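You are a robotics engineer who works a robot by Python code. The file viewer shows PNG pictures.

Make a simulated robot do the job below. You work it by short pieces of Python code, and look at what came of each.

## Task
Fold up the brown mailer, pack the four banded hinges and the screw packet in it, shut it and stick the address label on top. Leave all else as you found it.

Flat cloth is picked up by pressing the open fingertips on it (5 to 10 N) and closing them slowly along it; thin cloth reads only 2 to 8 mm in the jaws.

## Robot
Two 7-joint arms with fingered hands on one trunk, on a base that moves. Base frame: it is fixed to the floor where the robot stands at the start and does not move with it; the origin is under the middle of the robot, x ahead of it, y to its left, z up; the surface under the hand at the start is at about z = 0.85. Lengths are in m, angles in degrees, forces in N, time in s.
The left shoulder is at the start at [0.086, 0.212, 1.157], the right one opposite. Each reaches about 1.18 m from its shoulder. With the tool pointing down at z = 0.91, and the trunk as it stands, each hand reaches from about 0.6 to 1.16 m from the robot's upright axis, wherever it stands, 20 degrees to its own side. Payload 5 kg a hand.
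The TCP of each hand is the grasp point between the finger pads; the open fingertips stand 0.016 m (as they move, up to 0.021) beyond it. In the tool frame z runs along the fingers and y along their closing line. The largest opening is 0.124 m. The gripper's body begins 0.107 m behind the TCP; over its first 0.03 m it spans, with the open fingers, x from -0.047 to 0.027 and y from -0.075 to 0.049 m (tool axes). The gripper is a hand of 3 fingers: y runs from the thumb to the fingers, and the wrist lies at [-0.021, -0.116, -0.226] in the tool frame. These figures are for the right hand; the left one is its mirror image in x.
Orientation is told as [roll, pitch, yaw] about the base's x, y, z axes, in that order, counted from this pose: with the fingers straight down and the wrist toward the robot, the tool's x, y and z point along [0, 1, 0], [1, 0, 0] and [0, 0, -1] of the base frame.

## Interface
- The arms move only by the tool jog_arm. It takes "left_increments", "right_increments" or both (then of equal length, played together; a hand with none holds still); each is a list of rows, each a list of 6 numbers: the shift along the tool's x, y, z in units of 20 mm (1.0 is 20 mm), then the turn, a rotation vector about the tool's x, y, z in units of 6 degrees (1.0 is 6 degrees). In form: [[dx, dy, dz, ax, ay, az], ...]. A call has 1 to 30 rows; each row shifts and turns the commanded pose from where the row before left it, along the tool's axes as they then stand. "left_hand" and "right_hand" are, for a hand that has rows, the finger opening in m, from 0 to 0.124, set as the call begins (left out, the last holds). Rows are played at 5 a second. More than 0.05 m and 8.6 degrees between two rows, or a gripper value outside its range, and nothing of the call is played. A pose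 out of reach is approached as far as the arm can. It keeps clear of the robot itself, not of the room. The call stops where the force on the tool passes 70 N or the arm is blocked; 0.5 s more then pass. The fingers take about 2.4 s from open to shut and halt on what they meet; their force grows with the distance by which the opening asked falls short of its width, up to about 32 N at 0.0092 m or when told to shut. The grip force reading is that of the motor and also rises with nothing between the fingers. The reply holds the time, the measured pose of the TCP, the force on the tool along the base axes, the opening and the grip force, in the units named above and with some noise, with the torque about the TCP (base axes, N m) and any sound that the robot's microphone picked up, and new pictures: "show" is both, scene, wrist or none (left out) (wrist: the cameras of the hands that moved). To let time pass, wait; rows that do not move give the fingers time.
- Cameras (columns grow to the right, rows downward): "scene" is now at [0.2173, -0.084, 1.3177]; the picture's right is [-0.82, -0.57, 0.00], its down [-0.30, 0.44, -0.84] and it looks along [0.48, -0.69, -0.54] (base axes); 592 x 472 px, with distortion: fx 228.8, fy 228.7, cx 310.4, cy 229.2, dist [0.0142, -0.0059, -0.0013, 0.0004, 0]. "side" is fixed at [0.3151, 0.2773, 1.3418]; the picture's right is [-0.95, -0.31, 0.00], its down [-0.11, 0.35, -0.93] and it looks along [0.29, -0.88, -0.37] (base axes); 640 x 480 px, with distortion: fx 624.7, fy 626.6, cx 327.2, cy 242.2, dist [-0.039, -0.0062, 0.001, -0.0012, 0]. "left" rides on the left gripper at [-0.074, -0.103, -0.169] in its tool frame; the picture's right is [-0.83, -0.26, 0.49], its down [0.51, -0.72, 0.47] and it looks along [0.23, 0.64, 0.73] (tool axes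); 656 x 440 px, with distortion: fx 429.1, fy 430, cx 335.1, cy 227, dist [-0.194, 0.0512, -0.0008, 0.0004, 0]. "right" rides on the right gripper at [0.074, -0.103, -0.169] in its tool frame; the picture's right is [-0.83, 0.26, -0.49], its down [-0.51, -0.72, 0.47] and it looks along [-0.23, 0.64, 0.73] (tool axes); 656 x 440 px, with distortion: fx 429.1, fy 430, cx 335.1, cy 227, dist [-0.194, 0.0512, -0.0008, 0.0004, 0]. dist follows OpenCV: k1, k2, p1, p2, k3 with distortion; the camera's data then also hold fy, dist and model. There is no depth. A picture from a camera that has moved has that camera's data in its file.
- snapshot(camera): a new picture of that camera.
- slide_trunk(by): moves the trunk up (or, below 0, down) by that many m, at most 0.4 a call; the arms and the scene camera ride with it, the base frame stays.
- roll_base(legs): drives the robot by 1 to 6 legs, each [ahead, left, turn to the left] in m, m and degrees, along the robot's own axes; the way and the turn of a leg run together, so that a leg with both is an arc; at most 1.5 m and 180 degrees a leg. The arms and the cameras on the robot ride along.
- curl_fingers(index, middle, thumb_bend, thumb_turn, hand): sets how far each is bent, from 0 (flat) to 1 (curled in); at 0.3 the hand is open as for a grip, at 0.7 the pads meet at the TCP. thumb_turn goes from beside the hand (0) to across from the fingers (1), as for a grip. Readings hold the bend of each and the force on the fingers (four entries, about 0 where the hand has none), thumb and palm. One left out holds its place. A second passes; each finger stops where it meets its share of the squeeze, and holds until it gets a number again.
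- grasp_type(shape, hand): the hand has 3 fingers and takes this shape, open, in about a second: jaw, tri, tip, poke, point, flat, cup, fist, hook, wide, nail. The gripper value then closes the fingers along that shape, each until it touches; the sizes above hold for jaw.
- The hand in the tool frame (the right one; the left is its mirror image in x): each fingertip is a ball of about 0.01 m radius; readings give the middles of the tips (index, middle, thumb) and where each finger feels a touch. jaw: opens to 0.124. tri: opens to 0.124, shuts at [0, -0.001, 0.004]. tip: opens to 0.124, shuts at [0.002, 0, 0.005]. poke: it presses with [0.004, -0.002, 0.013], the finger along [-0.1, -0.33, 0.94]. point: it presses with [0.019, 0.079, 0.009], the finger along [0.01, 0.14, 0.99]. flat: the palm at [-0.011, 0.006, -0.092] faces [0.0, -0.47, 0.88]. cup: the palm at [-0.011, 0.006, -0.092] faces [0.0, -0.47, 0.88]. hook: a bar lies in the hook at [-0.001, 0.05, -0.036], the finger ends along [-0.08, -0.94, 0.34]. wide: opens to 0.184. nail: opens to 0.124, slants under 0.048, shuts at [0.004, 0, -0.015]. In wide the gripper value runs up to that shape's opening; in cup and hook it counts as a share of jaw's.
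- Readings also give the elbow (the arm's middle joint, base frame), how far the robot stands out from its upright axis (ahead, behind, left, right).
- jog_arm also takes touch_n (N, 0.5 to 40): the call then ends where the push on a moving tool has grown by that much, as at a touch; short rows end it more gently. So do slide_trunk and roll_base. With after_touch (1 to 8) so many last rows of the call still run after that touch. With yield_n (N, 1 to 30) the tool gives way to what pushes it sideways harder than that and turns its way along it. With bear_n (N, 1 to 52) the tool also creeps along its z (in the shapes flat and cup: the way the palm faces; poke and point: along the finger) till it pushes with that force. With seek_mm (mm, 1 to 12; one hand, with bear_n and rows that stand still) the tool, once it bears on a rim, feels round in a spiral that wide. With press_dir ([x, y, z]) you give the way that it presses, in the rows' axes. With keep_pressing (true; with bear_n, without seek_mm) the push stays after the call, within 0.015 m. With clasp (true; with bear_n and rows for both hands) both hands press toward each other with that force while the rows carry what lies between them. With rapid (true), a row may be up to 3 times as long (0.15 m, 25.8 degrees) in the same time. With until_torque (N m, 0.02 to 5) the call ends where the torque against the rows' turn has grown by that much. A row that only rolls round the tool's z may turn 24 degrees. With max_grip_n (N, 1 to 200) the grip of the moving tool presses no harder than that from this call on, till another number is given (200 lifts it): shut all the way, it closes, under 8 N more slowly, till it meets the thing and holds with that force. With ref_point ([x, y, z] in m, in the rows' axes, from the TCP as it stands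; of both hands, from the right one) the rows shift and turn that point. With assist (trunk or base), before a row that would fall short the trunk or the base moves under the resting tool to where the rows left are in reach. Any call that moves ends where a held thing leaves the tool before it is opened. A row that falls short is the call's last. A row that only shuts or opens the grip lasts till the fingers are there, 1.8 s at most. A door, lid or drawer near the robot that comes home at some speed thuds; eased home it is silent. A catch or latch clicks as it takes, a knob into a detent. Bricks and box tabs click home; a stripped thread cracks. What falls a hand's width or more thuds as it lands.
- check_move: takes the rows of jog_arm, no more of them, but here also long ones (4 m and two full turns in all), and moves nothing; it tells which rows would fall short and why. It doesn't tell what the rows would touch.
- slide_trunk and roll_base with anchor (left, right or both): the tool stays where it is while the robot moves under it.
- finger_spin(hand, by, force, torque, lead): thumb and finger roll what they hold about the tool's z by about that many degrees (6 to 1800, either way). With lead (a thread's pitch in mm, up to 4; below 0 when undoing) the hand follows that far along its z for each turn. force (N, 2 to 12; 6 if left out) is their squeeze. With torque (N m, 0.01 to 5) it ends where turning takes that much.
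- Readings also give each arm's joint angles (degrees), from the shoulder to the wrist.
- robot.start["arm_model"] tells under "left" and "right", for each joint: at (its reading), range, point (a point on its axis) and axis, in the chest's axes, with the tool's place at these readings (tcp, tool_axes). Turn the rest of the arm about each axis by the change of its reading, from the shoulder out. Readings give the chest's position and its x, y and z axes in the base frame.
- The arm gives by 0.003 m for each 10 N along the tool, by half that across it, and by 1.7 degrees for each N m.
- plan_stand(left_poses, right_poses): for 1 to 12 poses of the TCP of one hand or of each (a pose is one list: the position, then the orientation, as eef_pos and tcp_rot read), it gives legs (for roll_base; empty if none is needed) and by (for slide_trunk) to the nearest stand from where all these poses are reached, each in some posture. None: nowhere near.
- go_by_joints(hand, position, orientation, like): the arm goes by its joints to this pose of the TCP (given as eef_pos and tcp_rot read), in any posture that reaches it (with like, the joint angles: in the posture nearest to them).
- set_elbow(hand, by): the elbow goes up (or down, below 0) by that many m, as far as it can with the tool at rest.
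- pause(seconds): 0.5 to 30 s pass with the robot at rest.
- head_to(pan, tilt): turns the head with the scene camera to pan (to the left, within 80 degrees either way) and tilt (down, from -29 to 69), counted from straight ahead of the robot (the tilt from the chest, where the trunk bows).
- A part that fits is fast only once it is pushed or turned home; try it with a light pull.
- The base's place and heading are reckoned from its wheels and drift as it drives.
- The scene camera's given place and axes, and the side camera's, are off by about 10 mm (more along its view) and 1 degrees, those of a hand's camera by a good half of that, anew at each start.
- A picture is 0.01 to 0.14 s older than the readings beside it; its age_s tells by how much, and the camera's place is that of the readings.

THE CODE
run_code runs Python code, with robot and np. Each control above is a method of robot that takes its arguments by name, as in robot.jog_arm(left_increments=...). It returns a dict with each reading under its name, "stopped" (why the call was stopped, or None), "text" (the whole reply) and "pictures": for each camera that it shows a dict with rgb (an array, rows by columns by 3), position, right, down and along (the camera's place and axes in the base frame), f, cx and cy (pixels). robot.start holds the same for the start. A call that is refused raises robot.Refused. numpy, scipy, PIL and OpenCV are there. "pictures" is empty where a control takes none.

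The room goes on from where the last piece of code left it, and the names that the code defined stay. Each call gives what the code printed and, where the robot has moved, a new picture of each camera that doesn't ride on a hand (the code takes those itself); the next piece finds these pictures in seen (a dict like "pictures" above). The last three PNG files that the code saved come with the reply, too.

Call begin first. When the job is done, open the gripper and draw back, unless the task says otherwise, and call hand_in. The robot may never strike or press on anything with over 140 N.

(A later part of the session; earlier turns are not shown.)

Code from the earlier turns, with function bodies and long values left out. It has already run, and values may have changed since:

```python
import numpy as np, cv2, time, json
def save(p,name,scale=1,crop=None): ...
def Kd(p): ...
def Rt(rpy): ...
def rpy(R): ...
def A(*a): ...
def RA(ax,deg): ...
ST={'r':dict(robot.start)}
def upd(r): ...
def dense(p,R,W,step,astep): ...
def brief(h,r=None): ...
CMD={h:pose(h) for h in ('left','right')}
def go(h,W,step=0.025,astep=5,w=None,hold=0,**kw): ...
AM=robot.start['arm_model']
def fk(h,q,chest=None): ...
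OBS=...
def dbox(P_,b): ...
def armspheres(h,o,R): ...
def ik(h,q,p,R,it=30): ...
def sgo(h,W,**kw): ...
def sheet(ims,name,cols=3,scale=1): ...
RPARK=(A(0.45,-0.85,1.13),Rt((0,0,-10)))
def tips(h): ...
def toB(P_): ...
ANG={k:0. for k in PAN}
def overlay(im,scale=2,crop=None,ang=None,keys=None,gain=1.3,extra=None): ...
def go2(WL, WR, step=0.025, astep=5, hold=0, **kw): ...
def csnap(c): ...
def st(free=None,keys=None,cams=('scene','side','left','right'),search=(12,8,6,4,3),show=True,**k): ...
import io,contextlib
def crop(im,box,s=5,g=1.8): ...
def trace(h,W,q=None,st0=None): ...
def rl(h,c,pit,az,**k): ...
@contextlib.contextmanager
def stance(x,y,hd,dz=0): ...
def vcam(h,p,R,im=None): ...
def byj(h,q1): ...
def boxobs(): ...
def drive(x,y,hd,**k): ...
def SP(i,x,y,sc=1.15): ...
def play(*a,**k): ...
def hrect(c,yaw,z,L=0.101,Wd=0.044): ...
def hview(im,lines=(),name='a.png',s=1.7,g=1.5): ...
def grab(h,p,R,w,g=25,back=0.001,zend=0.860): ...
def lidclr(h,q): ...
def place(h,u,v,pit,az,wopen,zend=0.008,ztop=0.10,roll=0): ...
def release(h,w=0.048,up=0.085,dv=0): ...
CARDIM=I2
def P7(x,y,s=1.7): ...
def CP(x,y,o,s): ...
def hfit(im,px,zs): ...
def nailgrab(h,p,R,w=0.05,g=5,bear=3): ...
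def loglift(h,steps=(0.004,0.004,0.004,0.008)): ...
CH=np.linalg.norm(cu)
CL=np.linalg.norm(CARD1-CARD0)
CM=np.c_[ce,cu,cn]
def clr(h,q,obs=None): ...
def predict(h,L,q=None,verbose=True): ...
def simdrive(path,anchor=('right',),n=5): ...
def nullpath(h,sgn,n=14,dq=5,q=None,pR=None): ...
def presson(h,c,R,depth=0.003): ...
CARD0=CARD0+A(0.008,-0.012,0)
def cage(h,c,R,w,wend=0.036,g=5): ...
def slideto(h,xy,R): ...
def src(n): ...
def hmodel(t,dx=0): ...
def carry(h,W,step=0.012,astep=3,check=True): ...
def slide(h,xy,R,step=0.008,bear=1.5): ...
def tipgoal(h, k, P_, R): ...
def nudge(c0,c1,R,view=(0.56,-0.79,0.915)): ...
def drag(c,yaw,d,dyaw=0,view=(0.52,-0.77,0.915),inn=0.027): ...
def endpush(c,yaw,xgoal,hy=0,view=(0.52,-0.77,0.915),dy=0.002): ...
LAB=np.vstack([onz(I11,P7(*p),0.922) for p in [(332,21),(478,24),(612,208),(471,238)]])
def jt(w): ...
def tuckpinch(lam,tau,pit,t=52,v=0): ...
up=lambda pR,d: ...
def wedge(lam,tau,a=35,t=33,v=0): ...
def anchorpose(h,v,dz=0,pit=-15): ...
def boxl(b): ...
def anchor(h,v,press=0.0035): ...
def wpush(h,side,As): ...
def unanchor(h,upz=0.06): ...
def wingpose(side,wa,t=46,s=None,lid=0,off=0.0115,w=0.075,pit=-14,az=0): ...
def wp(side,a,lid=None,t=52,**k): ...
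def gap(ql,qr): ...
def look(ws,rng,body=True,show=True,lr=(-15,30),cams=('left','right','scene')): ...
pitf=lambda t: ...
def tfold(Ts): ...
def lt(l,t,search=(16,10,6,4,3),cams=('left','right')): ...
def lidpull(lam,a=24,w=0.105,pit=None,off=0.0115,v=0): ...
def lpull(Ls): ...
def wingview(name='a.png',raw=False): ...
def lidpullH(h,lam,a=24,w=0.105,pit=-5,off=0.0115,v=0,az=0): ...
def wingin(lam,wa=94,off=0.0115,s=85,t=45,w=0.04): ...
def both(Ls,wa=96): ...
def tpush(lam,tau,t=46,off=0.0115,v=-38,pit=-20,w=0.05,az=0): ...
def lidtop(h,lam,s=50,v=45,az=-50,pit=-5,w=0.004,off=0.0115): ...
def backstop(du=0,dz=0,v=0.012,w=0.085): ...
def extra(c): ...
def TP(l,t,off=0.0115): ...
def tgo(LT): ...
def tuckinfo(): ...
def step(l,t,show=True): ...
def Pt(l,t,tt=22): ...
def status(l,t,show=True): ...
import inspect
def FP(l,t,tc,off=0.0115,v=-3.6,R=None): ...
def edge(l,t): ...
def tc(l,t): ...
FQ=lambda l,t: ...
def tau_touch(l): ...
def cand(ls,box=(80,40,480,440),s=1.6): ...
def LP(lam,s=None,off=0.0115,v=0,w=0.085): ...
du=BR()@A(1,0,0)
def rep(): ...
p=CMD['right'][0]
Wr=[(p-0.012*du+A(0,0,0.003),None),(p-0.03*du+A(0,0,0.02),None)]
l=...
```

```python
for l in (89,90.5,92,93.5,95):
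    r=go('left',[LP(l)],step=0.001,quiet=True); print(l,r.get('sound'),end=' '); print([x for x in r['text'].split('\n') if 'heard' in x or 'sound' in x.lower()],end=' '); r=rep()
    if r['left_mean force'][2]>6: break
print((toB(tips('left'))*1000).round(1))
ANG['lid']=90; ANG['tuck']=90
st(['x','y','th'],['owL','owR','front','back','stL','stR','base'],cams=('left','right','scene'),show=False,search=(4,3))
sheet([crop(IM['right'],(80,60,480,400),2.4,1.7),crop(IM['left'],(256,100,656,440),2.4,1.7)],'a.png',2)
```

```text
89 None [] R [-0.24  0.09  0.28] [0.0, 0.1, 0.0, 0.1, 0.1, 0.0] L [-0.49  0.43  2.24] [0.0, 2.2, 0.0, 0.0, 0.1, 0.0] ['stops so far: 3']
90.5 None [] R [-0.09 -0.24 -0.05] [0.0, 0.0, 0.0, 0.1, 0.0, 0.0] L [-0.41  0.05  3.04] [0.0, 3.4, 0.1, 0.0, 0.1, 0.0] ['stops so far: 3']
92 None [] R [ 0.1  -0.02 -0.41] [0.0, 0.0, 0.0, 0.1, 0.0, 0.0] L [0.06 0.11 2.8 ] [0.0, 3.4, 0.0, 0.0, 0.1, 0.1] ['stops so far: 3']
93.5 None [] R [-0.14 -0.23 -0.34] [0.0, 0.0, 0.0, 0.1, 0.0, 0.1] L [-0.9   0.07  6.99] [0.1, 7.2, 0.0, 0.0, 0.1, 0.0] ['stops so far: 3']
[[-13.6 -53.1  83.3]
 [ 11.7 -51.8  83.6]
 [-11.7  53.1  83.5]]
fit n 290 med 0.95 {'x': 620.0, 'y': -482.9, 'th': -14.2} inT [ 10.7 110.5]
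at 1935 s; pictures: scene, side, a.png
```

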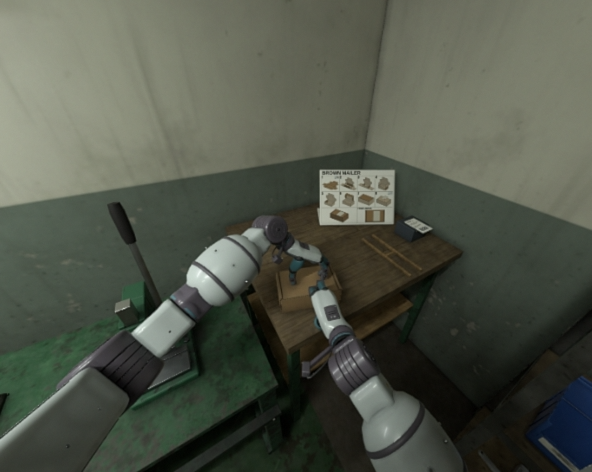

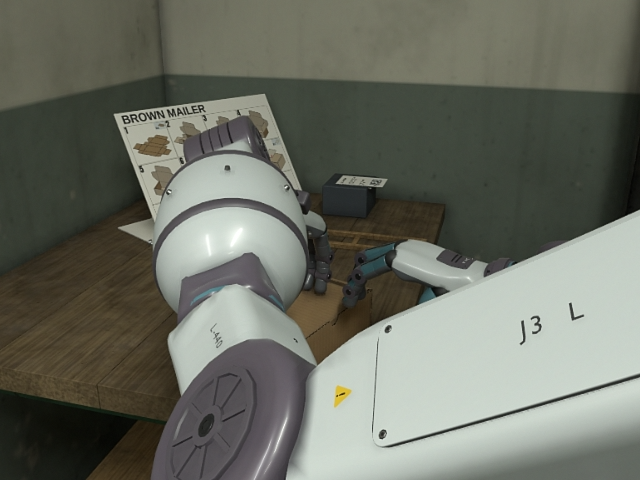

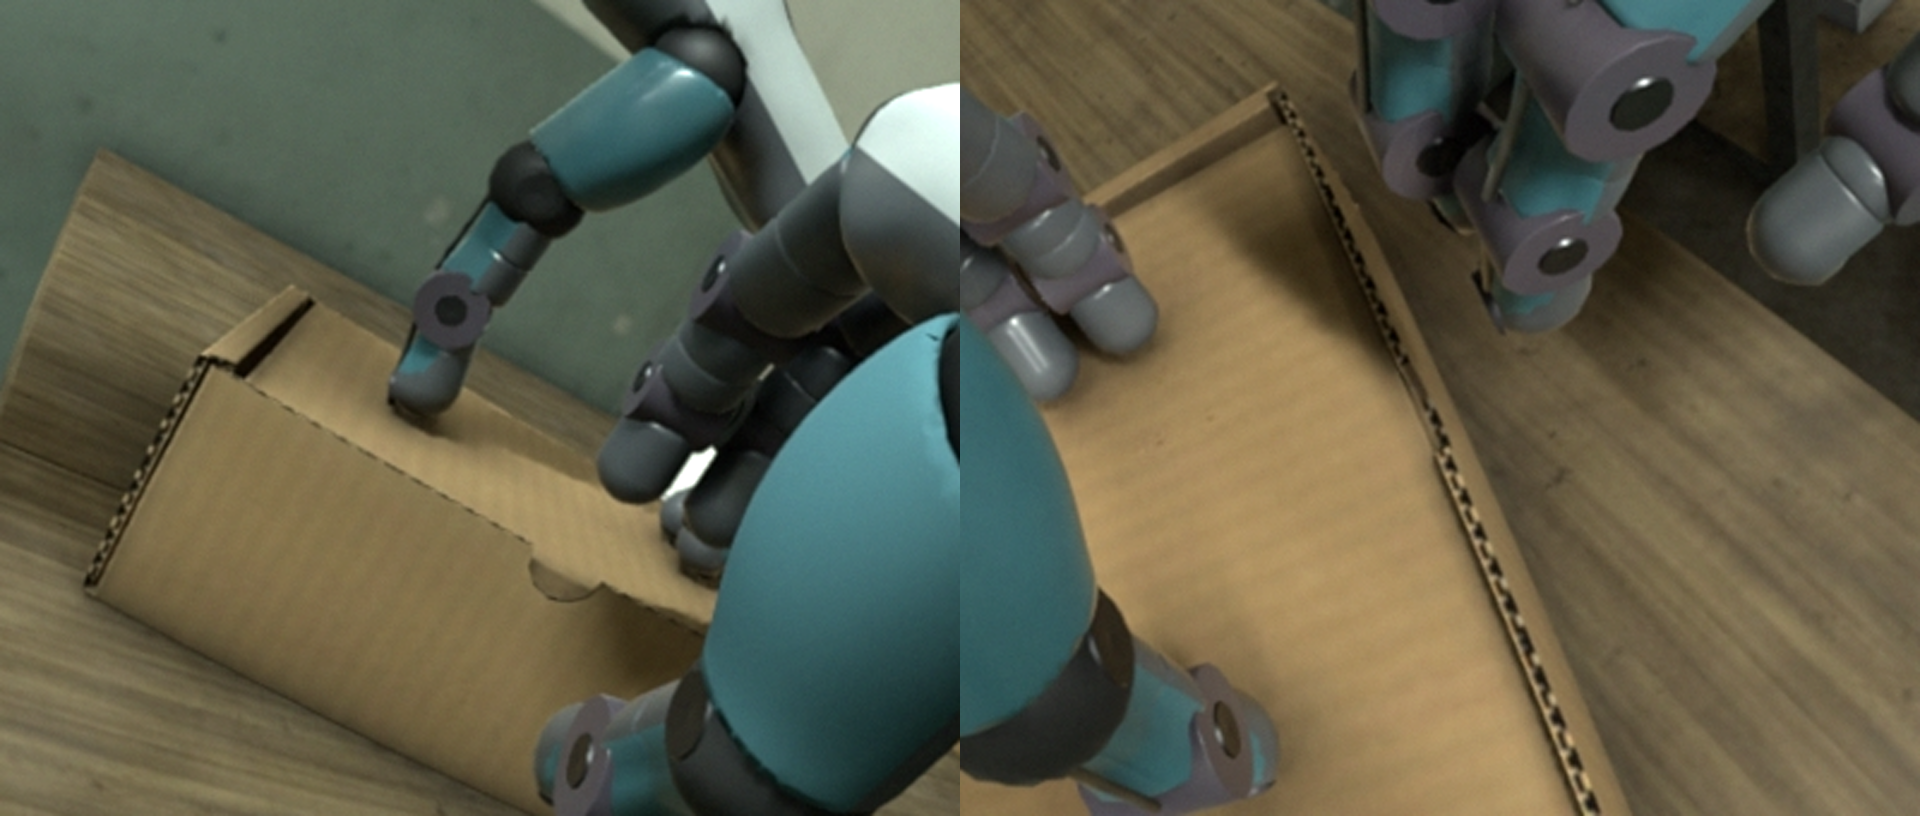

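```python
upd(robot.pause(seconds=30)); rep()
p=CMD['left'][0]
for dz in (0.002,0.004,0.007,0.011,0.016,0.03):
    go('left',[(p+A(0,0,dz),None)],step=0.0015,quiet=True); print(dz,end=' '); rep()
upd(robot.pause(seconds=5))
st(['x','y','th'],['owL','owR','front','back','stL','stR','base'],cams=('left','right','scene'),show=False,search=(4,3))
sheet([crop(IM['right'],(80,60,480,400),2.4,1.7),crop(IM['left'],(256,100,656,440),2.4,1.7)],'a.png',2)
```

```text
R [0.23 0.13 0.53] [0.0, 0.0, 0.0, 0.0, 0.0, 0.0] L [-0.71  0.32  7.22] [0.1, 6.6, 0.0, 0.0, 0.0, 0.1] ['stops so far: 3']
0.002 R [-0.15 -0.12  0.07] [0.0, 0.1, 0.0, 0.0, 0.0, 0.0] L [-0.84 -0.07  3.56] [0.0, 3.5, 0.0, 0.0, 0.1, 0.0] ['stops so far: 3']
0.004 R [ 0.21  0.38 -0.05] [0.1, 0.0, 0.1, 0.1, 0.0, 0.0] L [ 0.78 -0.02  0.09] [0.0, 0.4, 0.0, 0.0, 0.0, 0.0] ['stops so far: 3']
0.007 R [ 0.04 -0.31  0.04] [0.0, 0.0, 0.1, 0.0, 0.0, 0.0] L [0.09 0.19 0.01] [0.0, 0.0, 0.0, 0.1, 0.1, 0.0] ['stops so far: 3']
0.011 R [-0.02  0.04  0.44] [0.1, 0.1, 0.1, 0.0, 0.0, 0.0] L [ 0.1   0.11 -0.11] [0.0, 0.1, 0.1, 0.0, 0.1, 0.1] ['stops so far: 3']
0.016 R [-0.17 -0.15 -0.39] [0.1, 0.0, 0.0, 0.0, 0.0, 0.0] L [ 0.02  0.01 -0.17] [0.0, 0.0, 0.0, 0.0, 0.0, 0.0] ['stops so far: 3']
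0.03 R [-0.26 -0.31  0.1 ] [0.1, 0.1, 0.1, 0.0, 0.1, 0.1] L [ 0.08  0.02 -0.24] [0.0, 0.0, 0.0, 0.1, 0.0, 0.1] ['stops so far: 3']
fit n 291 med 1.00 {'x': 619.2, 'y': -483.5, 'th': -13.8} inT [  9.9 109.9]
at 1980 s; pictures: scene, side, a.png
```

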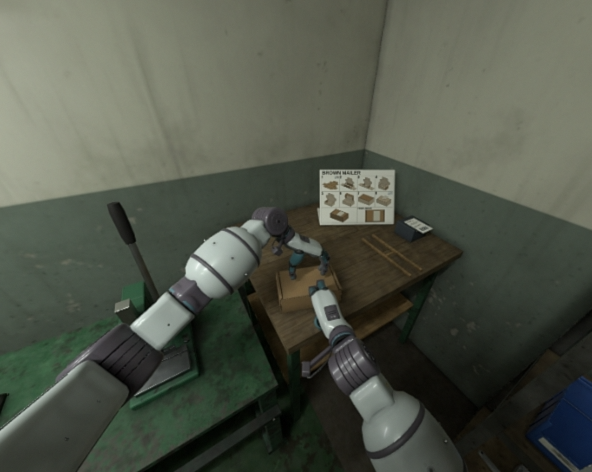

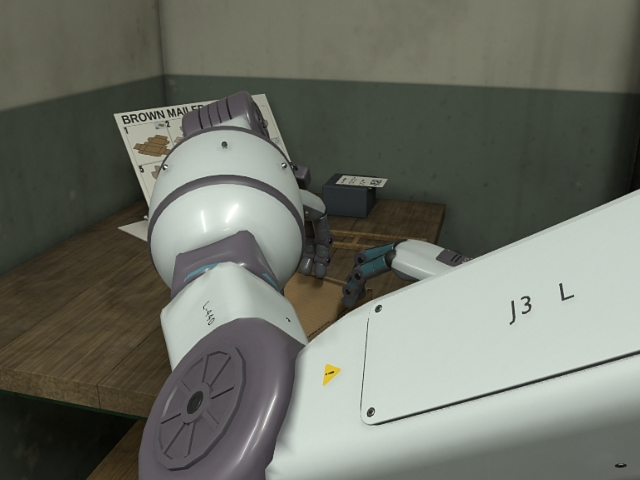

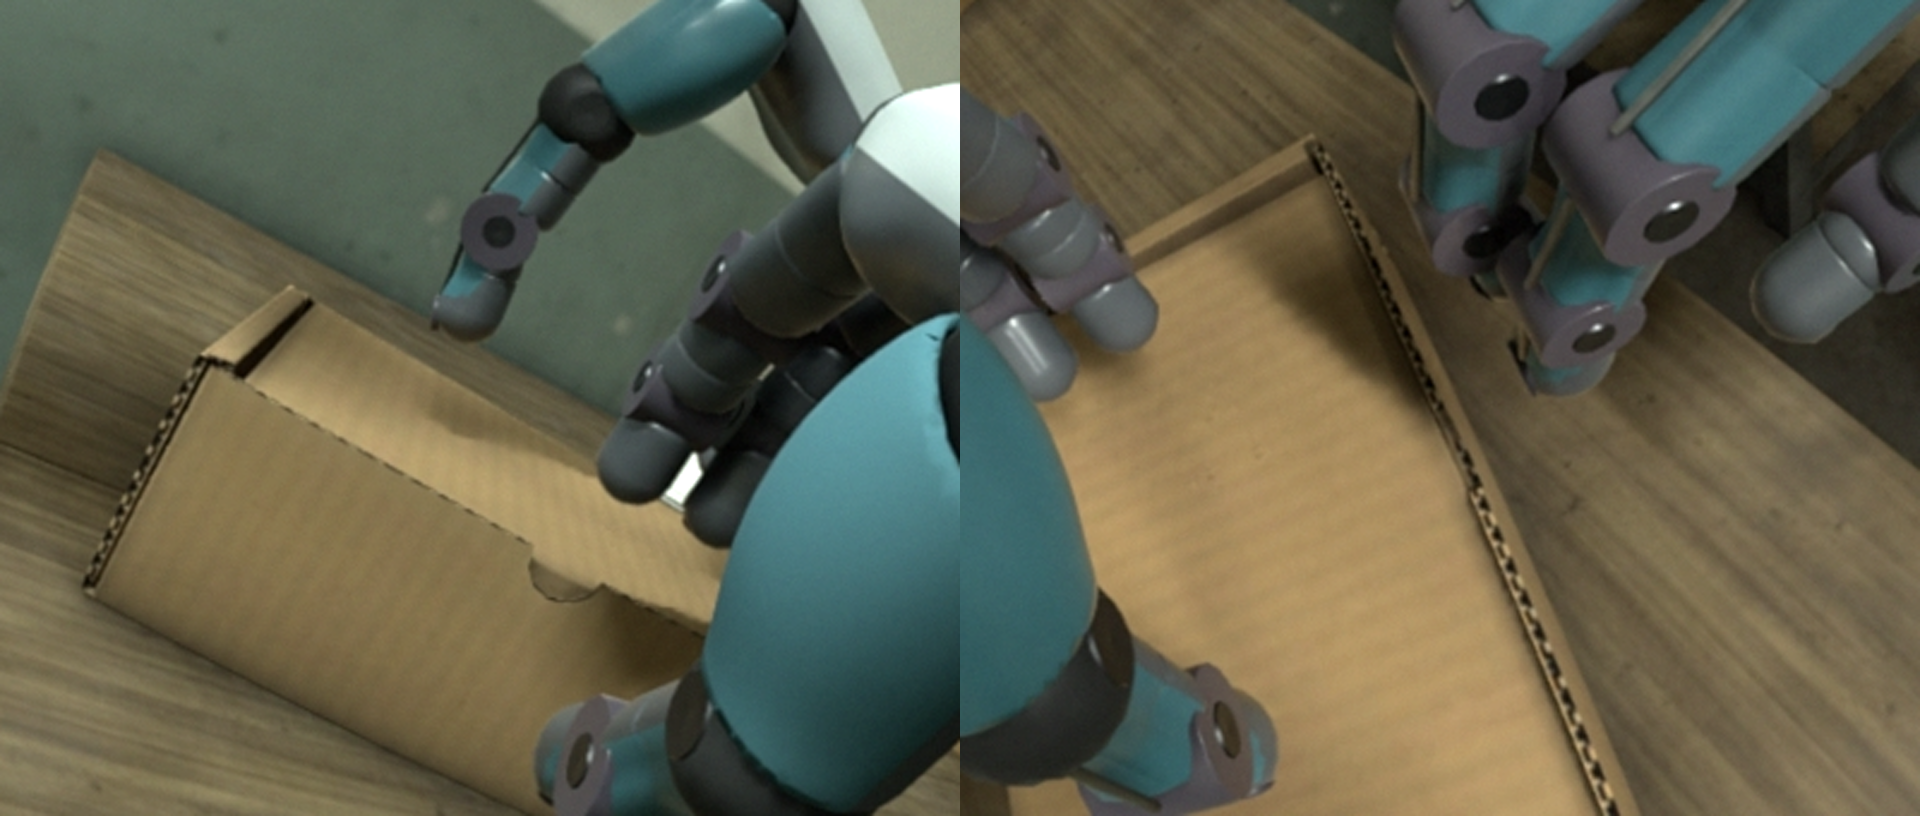

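```python
ANG['lid']=91; ANG['tuck']=89
def extra(c):
    return {'card':dbox((c-CARD0)@CM,((-0.01,0,-0.01),(CL,CH,0.01))),'box':dbox(toB(c),((-0.07,-0.11,0),(0.07,0.11,0.075)))}
p=CMD['left'][0]
WP=[(p+A(0,0,0.07),None),(A(0.60,-0.37,1.06),Rt((0,0,-60))),(A(0.57,-0.25,1.06),Rt((0,0,-22))),(A(0.59,-0.02,1.105),Rt((0,0,-7))),(A(0.58,0.18,1.105),Rt((0,0,15))),(A(0.50,0.42,1.06),Rt((0,0,35)))]
trace('left',WP)
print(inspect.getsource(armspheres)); print(RPARK, LAB)
print(robot.start['left_eef_pos'],robot.start['left_tcp_rot'],robot.start['stands out'])
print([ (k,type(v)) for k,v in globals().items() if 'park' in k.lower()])
```

```text
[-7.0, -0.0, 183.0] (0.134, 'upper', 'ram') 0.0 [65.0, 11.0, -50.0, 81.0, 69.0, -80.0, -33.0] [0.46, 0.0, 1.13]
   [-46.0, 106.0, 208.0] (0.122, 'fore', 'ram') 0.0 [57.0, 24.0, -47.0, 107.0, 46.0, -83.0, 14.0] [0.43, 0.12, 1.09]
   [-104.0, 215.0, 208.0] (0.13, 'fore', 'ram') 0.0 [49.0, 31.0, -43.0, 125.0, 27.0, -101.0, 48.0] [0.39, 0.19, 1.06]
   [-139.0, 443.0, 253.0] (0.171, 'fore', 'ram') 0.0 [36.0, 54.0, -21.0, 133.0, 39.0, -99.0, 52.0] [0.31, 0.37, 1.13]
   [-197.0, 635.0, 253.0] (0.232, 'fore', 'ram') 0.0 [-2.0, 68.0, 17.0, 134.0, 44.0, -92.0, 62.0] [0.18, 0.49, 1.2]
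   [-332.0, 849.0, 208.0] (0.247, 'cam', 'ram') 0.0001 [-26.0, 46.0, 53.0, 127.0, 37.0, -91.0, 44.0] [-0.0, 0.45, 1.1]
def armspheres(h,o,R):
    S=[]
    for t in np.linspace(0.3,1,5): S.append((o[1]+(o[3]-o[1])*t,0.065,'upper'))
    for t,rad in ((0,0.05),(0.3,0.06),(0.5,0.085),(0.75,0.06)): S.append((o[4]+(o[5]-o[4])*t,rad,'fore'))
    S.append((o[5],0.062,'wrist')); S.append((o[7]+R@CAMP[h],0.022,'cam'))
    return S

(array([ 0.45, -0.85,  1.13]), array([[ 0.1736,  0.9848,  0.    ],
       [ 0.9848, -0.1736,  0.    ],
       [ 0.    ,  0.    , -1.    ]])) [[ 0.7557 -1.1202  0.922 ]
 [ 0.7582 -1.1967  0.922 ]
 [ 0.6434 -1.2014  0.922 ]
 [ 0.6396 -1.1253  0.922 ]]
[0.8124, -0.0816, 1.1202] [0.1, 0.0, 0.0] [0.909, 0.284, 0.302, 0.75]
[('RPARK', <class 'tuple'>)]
at 1980 s; pictures: none, as the robot has not moved
```

```python
for w_ in WP:
    r=sgo('left',[w_],quiet=True); brief('left')
print(r['stands out'])
im=seen['side']
a=csnap('side'); b=csnap('scene')
sheet([crop(a,(0,0,640,480),1.5,1.3),crop(b,(0,0,592,472),1.55,1.5)],'a.png',2)
```

```text
pred left clear (0.134, 'upper', 'ram') ikerr 0.0000 q [ 65.  11. -50.  81.  69. -80. -33.] elb [0.46 0.   1.13]
left pos [0.6123, -0.4819, 1.0349] rot [-0.2, 0.1, -100.5] F [1.1, 0.1, 0.9] w 0.084 ff [0.1, 0.0, 0.0, 0.0, 0.0, 0.1] elb [0.4622, -0.0012, 1.1265] q [65.3, 10.9, -50.1, 80.6, 69.2, -79.8, -32.4] 
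  pred left clear (0.122, 'fore', 'ram') ikerr 0.0000 q [ 57.  24. -46. 107.  46. -83.  14.] elb [0.43 0.12 1.09]
left pos [0.6, -0.3708, 1.0616] rot [-0.3, 0.0, -59.8] F [0.2, -0.2, 0.0] w 0.084 ff [0.0, 0.0, 0.1, 0.0, 0.1, 0.0] elb [0.4344, 0.1174, 1.0928] q [57.3, 23.7, -46.6, 107.2, 46.5, -83.1, 14.4] 
  pred left clear (0.132, 'fore', 'ram') ikerr 0.0000 q [  49.   31.  -43.  125.   27. -101.   49.] elb [0.39 0.19 1.06]
left pos [0.57, -0.2513, 1.0613] rot [0.3, 0.4, -21.7] F [0.8, -0.1, -0.3] w 0.084 ff [0.0, 0.1, 0.1, 0.0, 0.1, 0.0] elb [0.3953, 0.1826, 1.058] q [48.9, 30.1, -42.6, 124.6, 26.7, -101.8, 48.3] 
  pred left clear (0.171, 'fore', 'ram') ikerr 0.0000 q [ 36.  54. -20. 133.  39. -99.  52.] elb [0.31 0.37 1.12]
left pos [0.5873, -0.0233, 1.1086] rot [-0.2, 0.1, -6.8] F [0.3, -0.4, 0.3] w 0.084 ff [0.0, 0.1, 0.1, 0.1, 0.0, 0.0] elb [0.3132, 0.3676, 1.1229] q [36.4, 53.1, -20.3, 133.8, 39.4, -99.8, 52.3] 
  pred left clear (0.234, 'fore', 'ram') ikerr 0.0000 q [ -2.  68.  17. 134.  43. -92.  61.] elb [0.18 0.48 1.2 ]
left pos [0.5782, 0.1777, 1.1081] rot [0.1, 0.2, 15.0] F [0.2, -0.3, 0.7] w 0.084 ff [0.0, 0.0, 0.0, 0.0, 0.0, 0.0] elb [0.1776, 0.4766, 1.1855] q [-0.1, 66.2, 16.9, 134.0, 43.3, -94.1, 59.9] 
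  pred left clear (0.247, 'cam', 'ram') ikerr 0.0001 q [-25.  45.  53. 127.  37. -91.  43.] elb [-0.    0.44  1.1 ]
left pos [0.4979, 0.4178, 1.0628] rot [0.5, 0.2, 35.2] F [0.8, 0.1, -0.2] w 0.084 ff [0.0, 0.1, 0.0, 0.1, 0.0, 0.0] elb [0.0043, 0.4406, 1.09] q [-23.7, 44.8, 53.2, 127.9, 36.4, -93.1, 42.4] 
[0.629, 0.26, 0.774, 0.433]
at 1994 s; pictures: scene, side, a.png
```

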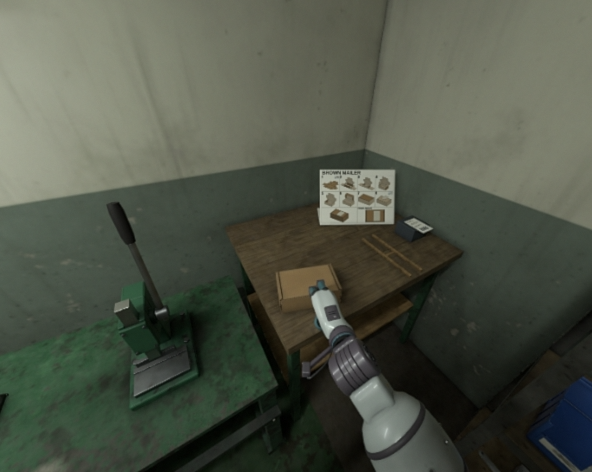

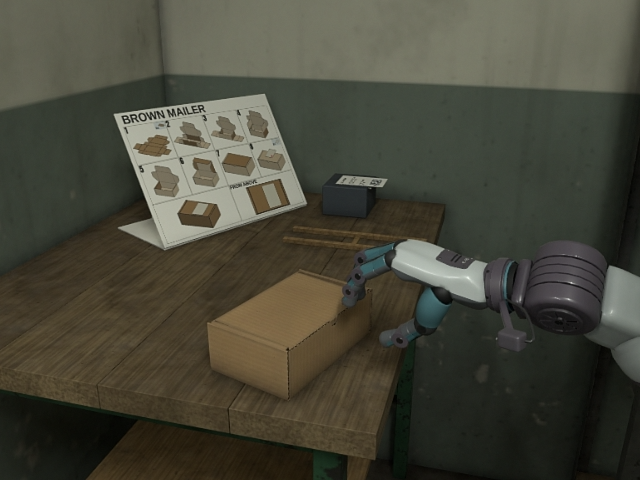

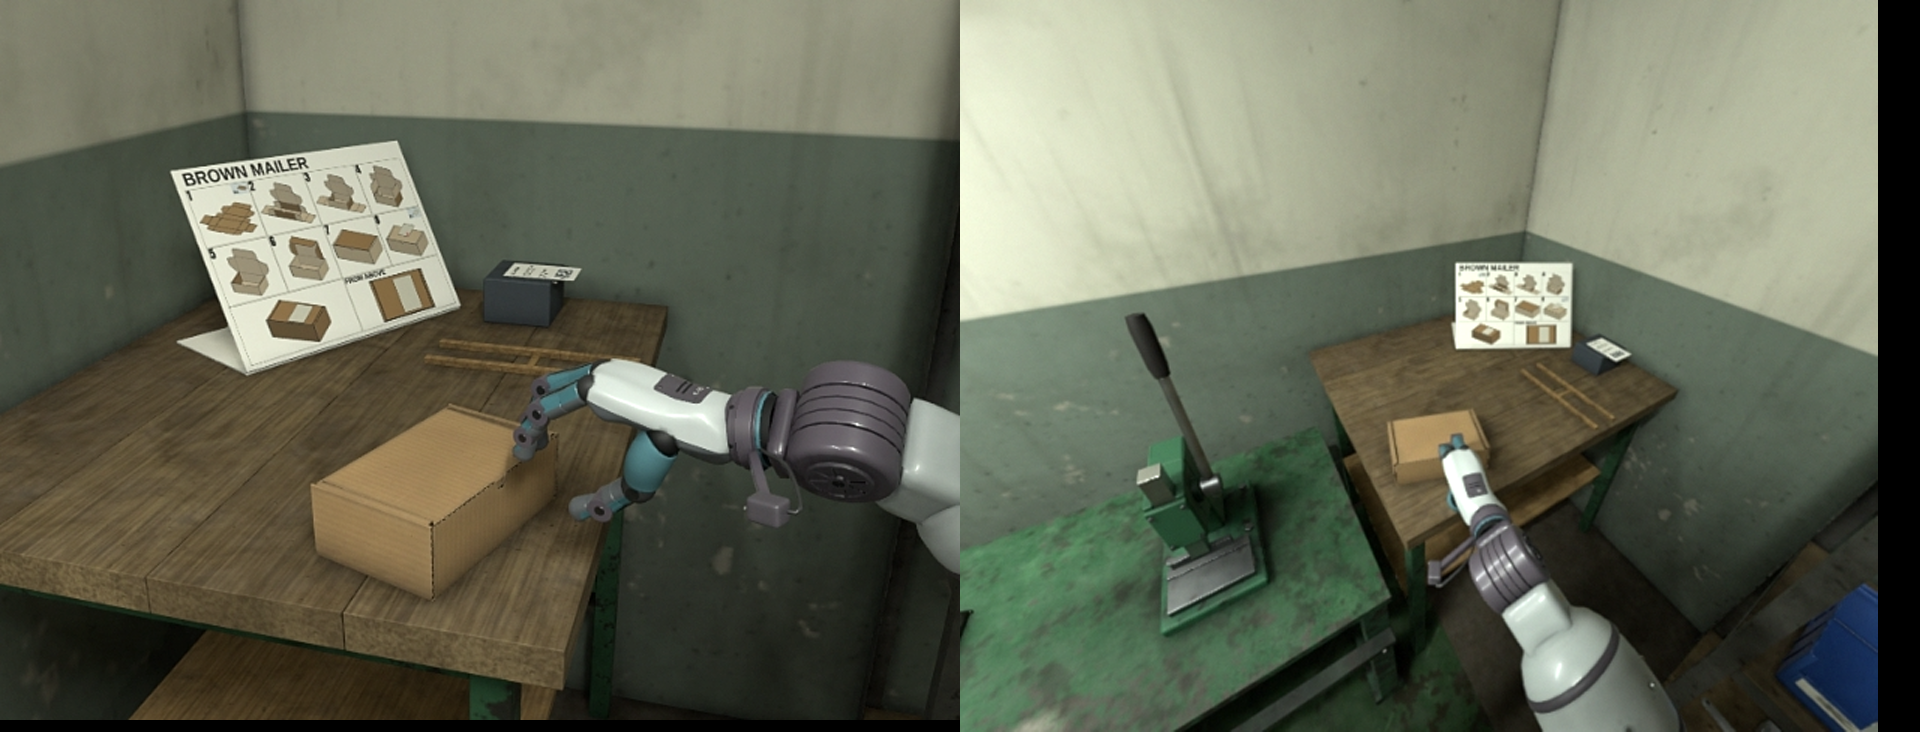

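```python
for n in ['I10','I11','I12','I13','CARDIM']:
    v=globals()[n]; print(n,type(v), (v.get('tcp')[0].round(3),rpy(v['tcp'][1]).round()) if isinstance(v,dict) and 'tcp' in v else (len(v)))
def g_(v): return v if isinstance(v,dict) and 'rgb' in v else (list(v.values())[0] if isinstance(v,dict) else v[0])
sheet([crop(g_(globals()[n]),(0,0,656,440),1.45,1.4) for n in ['I11','I12','I13','CARDIM']],'a.png',2)
```

```text
I10 <class 'dict'> (array([ 0.49 , -0.78 ,  0.914]), array([-0.,  0., 20.]))
I11 <class 'dict'> (array([ 0.52 , -1.163,  0.929]), array([  0.,   0., -54.]))
I12 <class 'dict'> (array([ 0.571, -1.181,  0.9  ]), array([ -0.,  -0., -57.]))
I13 <class 'dict'> (array([ 0.566, -1.107,  0.904]), array([  0.,   0., -54.]))
CARDIM <class 'dict'> (array([ 0.679, -1.032,  0.975]), array([  0.,  10., -15.]))
at 1994 s; pictures: a.png
```

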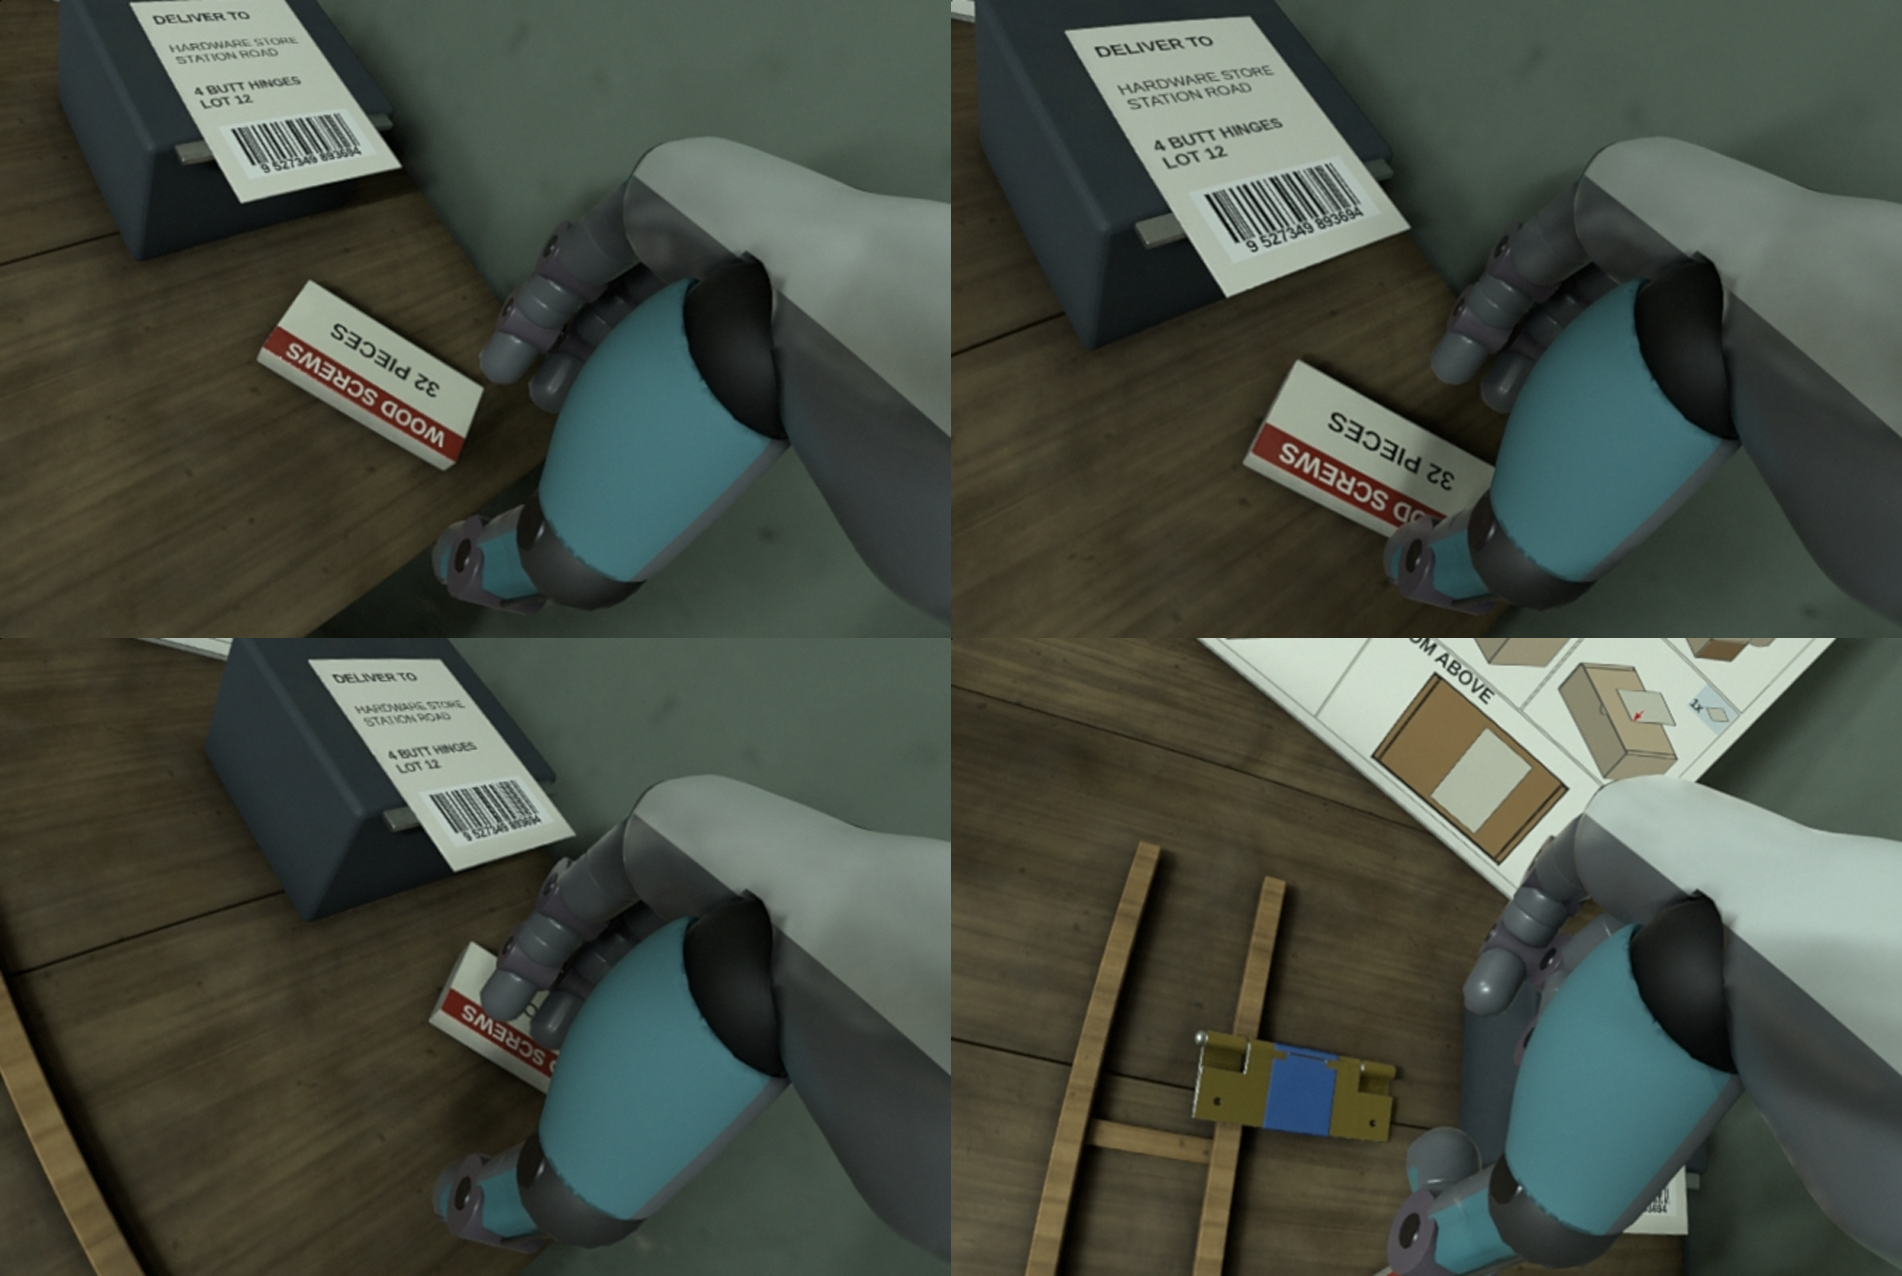

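```python
print(AM['right']['range'])
c=crop(CARDIM,(270,10,440,170),6,1.2); save(c,'a.png')
```

```text
[[-66.0, 170.0], [-23.0, 147.0], [-147.0, 147.0], [2.0, 144.0], [-164.0, 164.0], [-115.0, 115.0], [-172.0, 172.0]]
at 1994 s; pictures: a.png
```

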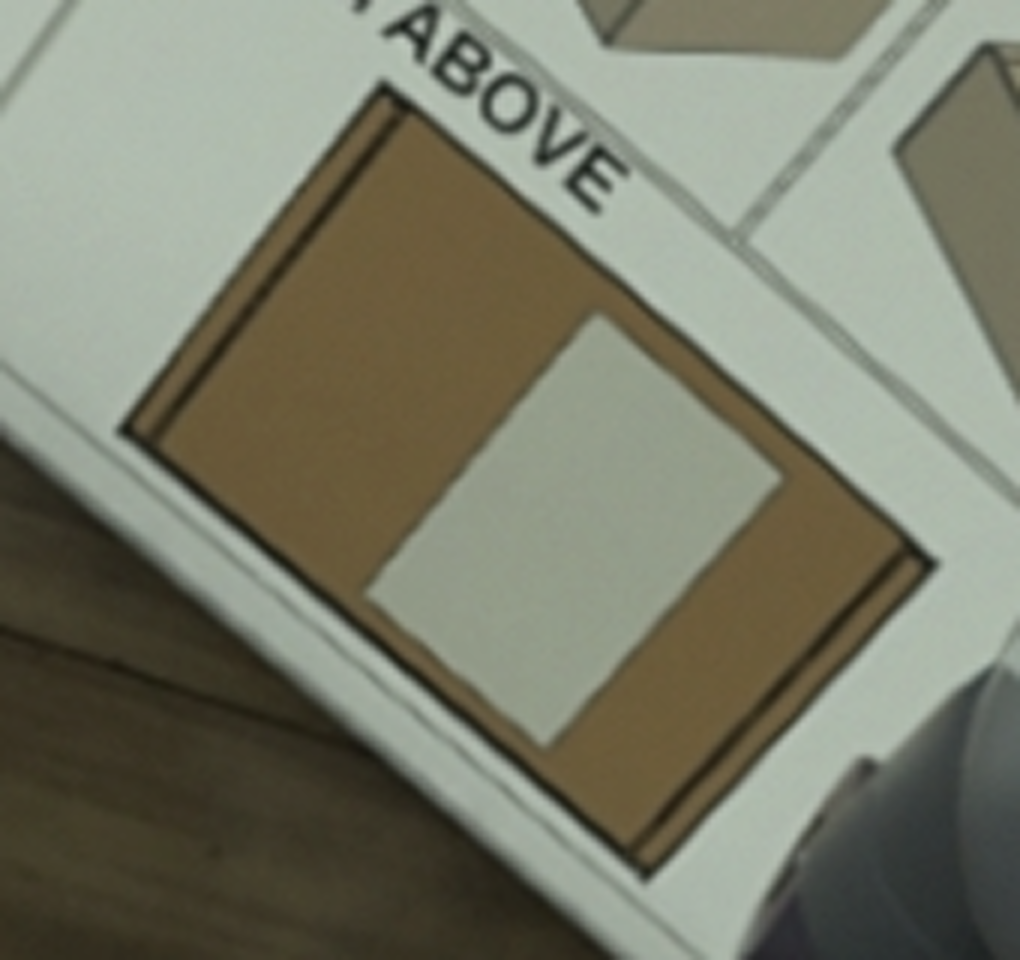

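```python
o_=A([(384,84),(937,564),(646,880),(122,429)])/6+A(270,10); l_=A([(597,311),(784,478),(546,750),(364,595)])/6+A(270,10)
K_,d_=Kd(CARDIM); un=lambda x: cv2.undistortPoints(x.reshape(-1,1,2).astype('f8'),K_,d_).reshape(-1,2)
H_=cv2.getPerspectiveTransform(un(o_).astype('f4'),A([(69,109),(69,-109),(-69,-109),(-69,109)]).astype('f4'))
print(cv2.perspectiveTransform(un(l_).reshape(-1,1,2),H_).reshape(-1,2).round(1))
OBS0=dict(OBS); 
q0=A(ST['r']['right_joint angles'])
def sols(p,R):
    out=[]
    for s in ([30,20,0,60,0,-60,0],[30,30,-30,70,60,-80,30],[30,30,30,70,-60,-80,-30],[40,20,-40,60,-30,-60,60],[20,30,40,60,-90,-70,0]):
        q,e=ik('right',A(s),p,R,60)
        if e<1e-3: out.append((np.round(q).astype(int).tolist(),fk('right',q)[0][3].round(2).tolist(),clr('right',q)))
    return out
for stn in [(0.12,-0.187,-16.3),(0.10,-0.35,-16.3),(0.10,-0.45,-16.3)]:
    with stance(*stn):
        for pit in (-62,):
            print(stn,pit)
            for s in sols(A(0.65,-1.162,0.922),Rt((0,pit,2))): print('   ',s)
```

```text
[[ 58.2  16.9]
 [ 57.4 -57.8]
 [-58.2 -58.2]
 [-58.8  16.7]]
(0.12, -0.187, -16.3) -62
(0.1, -0.35, -16.3) -62
    ([27, 30, 24, 56, 123, -55, -102], [0.13, -0.84, 0.99], (-0.022, 'wrist', 'wall'))
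    ([40, 16, 56, 56, 84, -74, -97], [0.25, -0.78, 0.99], (-0.022, 'wrist', 'wall'))
    ([24, 36, 13, 56, -42, 50, 73], [0.1, -0.87, 1.01], (-0.031, 'upper', 'shelf'))
    ([37, 61, -51, 56, 37, 48, 35], [0.08, -0.98, 1.15], (-0.06, 'upper', 'shelf'))
(0.1, -0.45, -16.3) -62
    ([16, 25, 22, 75, 121, -45, -97], [0.08, -0.88, 0.95], (-0.058, 'upper', 'shelf'))
    ([31, 5, 52, 75, 84, -70, -90], [0.23, -0.78, 0.94], (-0.022, 'wrist', 'wall'))
    ([15, 27, 19, 75, -54, 43, 81], [0.07, -0.9, 0.96], (-0.065, 'upper', 'shelf'))
    ([25, 62, -42, 75, 46, 39, 20], [0.03, -1.08, 1.14], (-0.065, 'upper', 'shelf'))
at 1994 s; pictures: none, as the robot has not moved
```

```python
OBS['wall']=((-2,-1.5,0),(2,-1.27,2.5))
def trace2(h,W,q,a):
    for w_ in W:
        with contextlib.redirect_stdout(io.StringIO()): b,e,q,_=predict(h,dense(*a,[w_],0.03,6),q)
        a=w_; print('   ',A(w_[0]).round(3).tolist(),b,round(float(e),4),np.round(q).astype(int).tolist(),fk(h,q)[0][3].round(2).tolist())
    return q
WT=[(A(0.50,-0.47,1.01),Rt((0,-42,-15))),(A(0.52,-0.62,1.03),Rt((0,-45,-15))),(A(0.52,-0.78,1.02),Rt((0,-50,-15)))]
qT=trace2('right',WT,q0,CMD['right']); x0,y0,h0=ST['r']['robot x, y, heading']
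ql=A(ST['r']['left_joint angles'])
for stn in [(0.12,-0.26,-16.3),(0.12,-0.31,-16.3),(0.13,-0.28,-5)]:
    with stance(*stn):
        o,Rq,_=fk('right',qT); print(stn,o[7].round(3),clr('right',qT),'left',fk('left',ql)[0][7].round(2),clr('left',ql))
        for yaw in (2,-10):
            Rg=Rt((0,-62,yaw)); f_=RA((0,0,1),yaw)@A(1,0,0); G=A(0.652,-1.155,0.922)
            trace2('right',[(G-0.07*f_+A(0,0.06,0.06),Rg),(G-0.05*f_,Rg),(G,Rg),(G+A(-0.01,0,0.07),Rg)],qT,(o[7],Rq))
```

```text
[0.5, -0.47, 1.01] (0.192, 'cam', 'table') 0.0 [3, 22, -16, 133, -18, -48, 35] [-0.13, -0.51, 0.92]
    [0.52, -0.62, 1.03] (0.165, 'upper', 'shelf') 0.0 [5, 36, -5, 125, -4, -37, 39] [-0.14, -0.62, 0.98]
    [0.52, -0.78, 1.02] (0.052, 'fore', 'shelf') 0.0 [4, 45, 2, 109, 4, -16, 42] [-0.16, -0.68, 1.03]
(0.12, -0.26, -16.3) [ 0.664 -0.896  1.02 ] (-0.009, 'upper', 'shelf') left [0.64 0.3  1.06] (0.197, 'cam', 'ram')
    [0.582, -1.097, 0.982] (-0.065, 'upper', 'shelf') 0.0 [9, 60, -7, 68, 8, 43, 53] [-0.0, -0.87, 1.13]
    [0.602, -1.157, 0.922] (-0.065, 'upper', 'shelf') 0.0001 [30, 53, -19, 40, 0, 58, 57] [0.1, -0.87, 1.11]
    [0.652, -1.155, 0.922] (-0.007, 'upper', 'shelf') 0.0 [39, 49, -23, 32, -4, 59, 58] [0.16, -0.86, 1.11]
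    [0.642, -1.155, 0.992] (-0.04, 'upper', 'shelf') 0.0 [31, 57, -20, 49, -1, 50, 61] [0.09, -0.88, 1.13]
    [0.583, -1.083, 0.982] (-0.05, 'fore', 'shelf') 0.0 [1, 52, 7, 80, 7, 26, 46] [-0.04, -0.83, 1.08]
    [0.603, -1.146, 0.922] (-0.056, 'upper', 'shelf') 0.0 [16, 51, -4, 59, 4, 38, 48] [0.04, -0.84, 1.07]
    [0.652, -1.155, 0.922] (-0.057, 'upper', 'shelf') 0.0 [26, 49, -10, 51, 1, 39, 49] [0.1, -0.84, 1.07]
    [0.642, -1.155, 0.992] (-0.065, 'upper', 'shelf') 0.0 [20, 54, -7, 63, 3, 32, 52] [0.05, -0.86, 1.1]
(0.12, -0.31, -16.3) [ 0.664 -0.946  1.02 ] (-0.059, 'upper', 'shelf') left [0.64 0.25 1.06] (0.178, 'cam', 'ram')
    [0.582, -1.097, 0.982] (-0.065, 'upper', 'shelf') 0.0 [2, 58, -2, 77, 9, 37, 50] [-0.03, -0.91, 1.12]
    [0.602, -1.157, 0.922] (-0.065, 'upper', 'shelf') 0.0 [19, 54, -14, 55, 3, 49, 53] [0.05, -0.91, 1.09]
    [0.652, -1.155, 0.922] (-0.063, 'upper', 'shelf') 0.0 [28, 51, -18, 50, 0, 49, 54] [0.1, -0.91, 1.09]
    [0.642, -1.155, 0.992] (-0.065, 'upper', 'shelf') 0.0 [22, 58, -14, 62, 3, 42, 57] [0.05, -0.93, 1.12]
    [0.583, -1.083, 0.982] (-0.065, 'upper', 'shelf') 0.0 [-3, 48, 10, 88, 6, 21, 44] [-0.06, -0.85, 1.06]
    [0.603, -1.146, 0.922] (-0.065, 'upper', 'shelf') 0.0 [9, 48, 1, 69, 4, 32, 45] [0.01, -0.87, 1.05]
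    [0.652, -1.155, 0.922] (-0.065, 'upper', 'shelf') 0.0 [18, 47, -5, 63, 2, 32, 46] [0.06, -0.88, 1.05]
    [0.642, -1.155, 0.992] (-0.065, 'upper', 'shelf') 0.0 [13, 52, -2, 73, 4, 26, 49] [0.02, -0.9, 1.08]
(0.13, -0.28, -5) [ 0.788 -0.797  1.02 ] (-0.029, 'upper', 'shelf') left [0.53 0.37 1.06] (0.262, 'cam', 'ram')
    [0.582, -1.097, 0.982] (-0.065, 'upper', 'shelf') 0.0 [-21, 56, 24, 76, 10, 42, 51] [-0.01, -0.88, 1.13]
    [0.602, -1.157, 0.922] (-0.065, 'upper', 'shelf') 0.0 [-2, 57, 8, 54, 7, 54, 53] [0.08, -0.89, 1.11]
    [0.652, -1.155, 0.922] (-0.038, 'upper', 'shelf') 0.0 [7, 56, 2, 49, 4, 53, 54] [0.12, -0.89, 1.1]
    [0.642, -1.155, 0.992] (-0.061, 'upper', 'shelf') 0.0 [-4, 61, 10, 61, 8, 46, 56] [0.07, -0.91, 1.14]
    [0.583, -1.083, 0.982] (-0.05, 'fore', 'shelf') 0.0 [-21, 45, 30, 88, 6, 25, 46] [-0.04, -0.83, 1.07]
    [0.603, -1.146, 0.922] (-0.065, 'upper', 'shelf') 0.0 [-9, 48, 21, 68, 6, 36, 47] [0.03, -0.85, 1.07]
    [0.652, -1.155, 0.922] (-0.065, 'upper', 'shelf') 0.0 [0, 50, 15, 62, 4, 36, 47] [0.08, -0.86, 1.07]
    [0.642, -1.155, 0.992] (-0.065, 'upper', 'shelf') 0.0 [-8, 53, 21, 72, 7, 30, 49] [0.04, -0.88, 1.1]
at 1994 s; pictures: none, as the robot has not moved
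```

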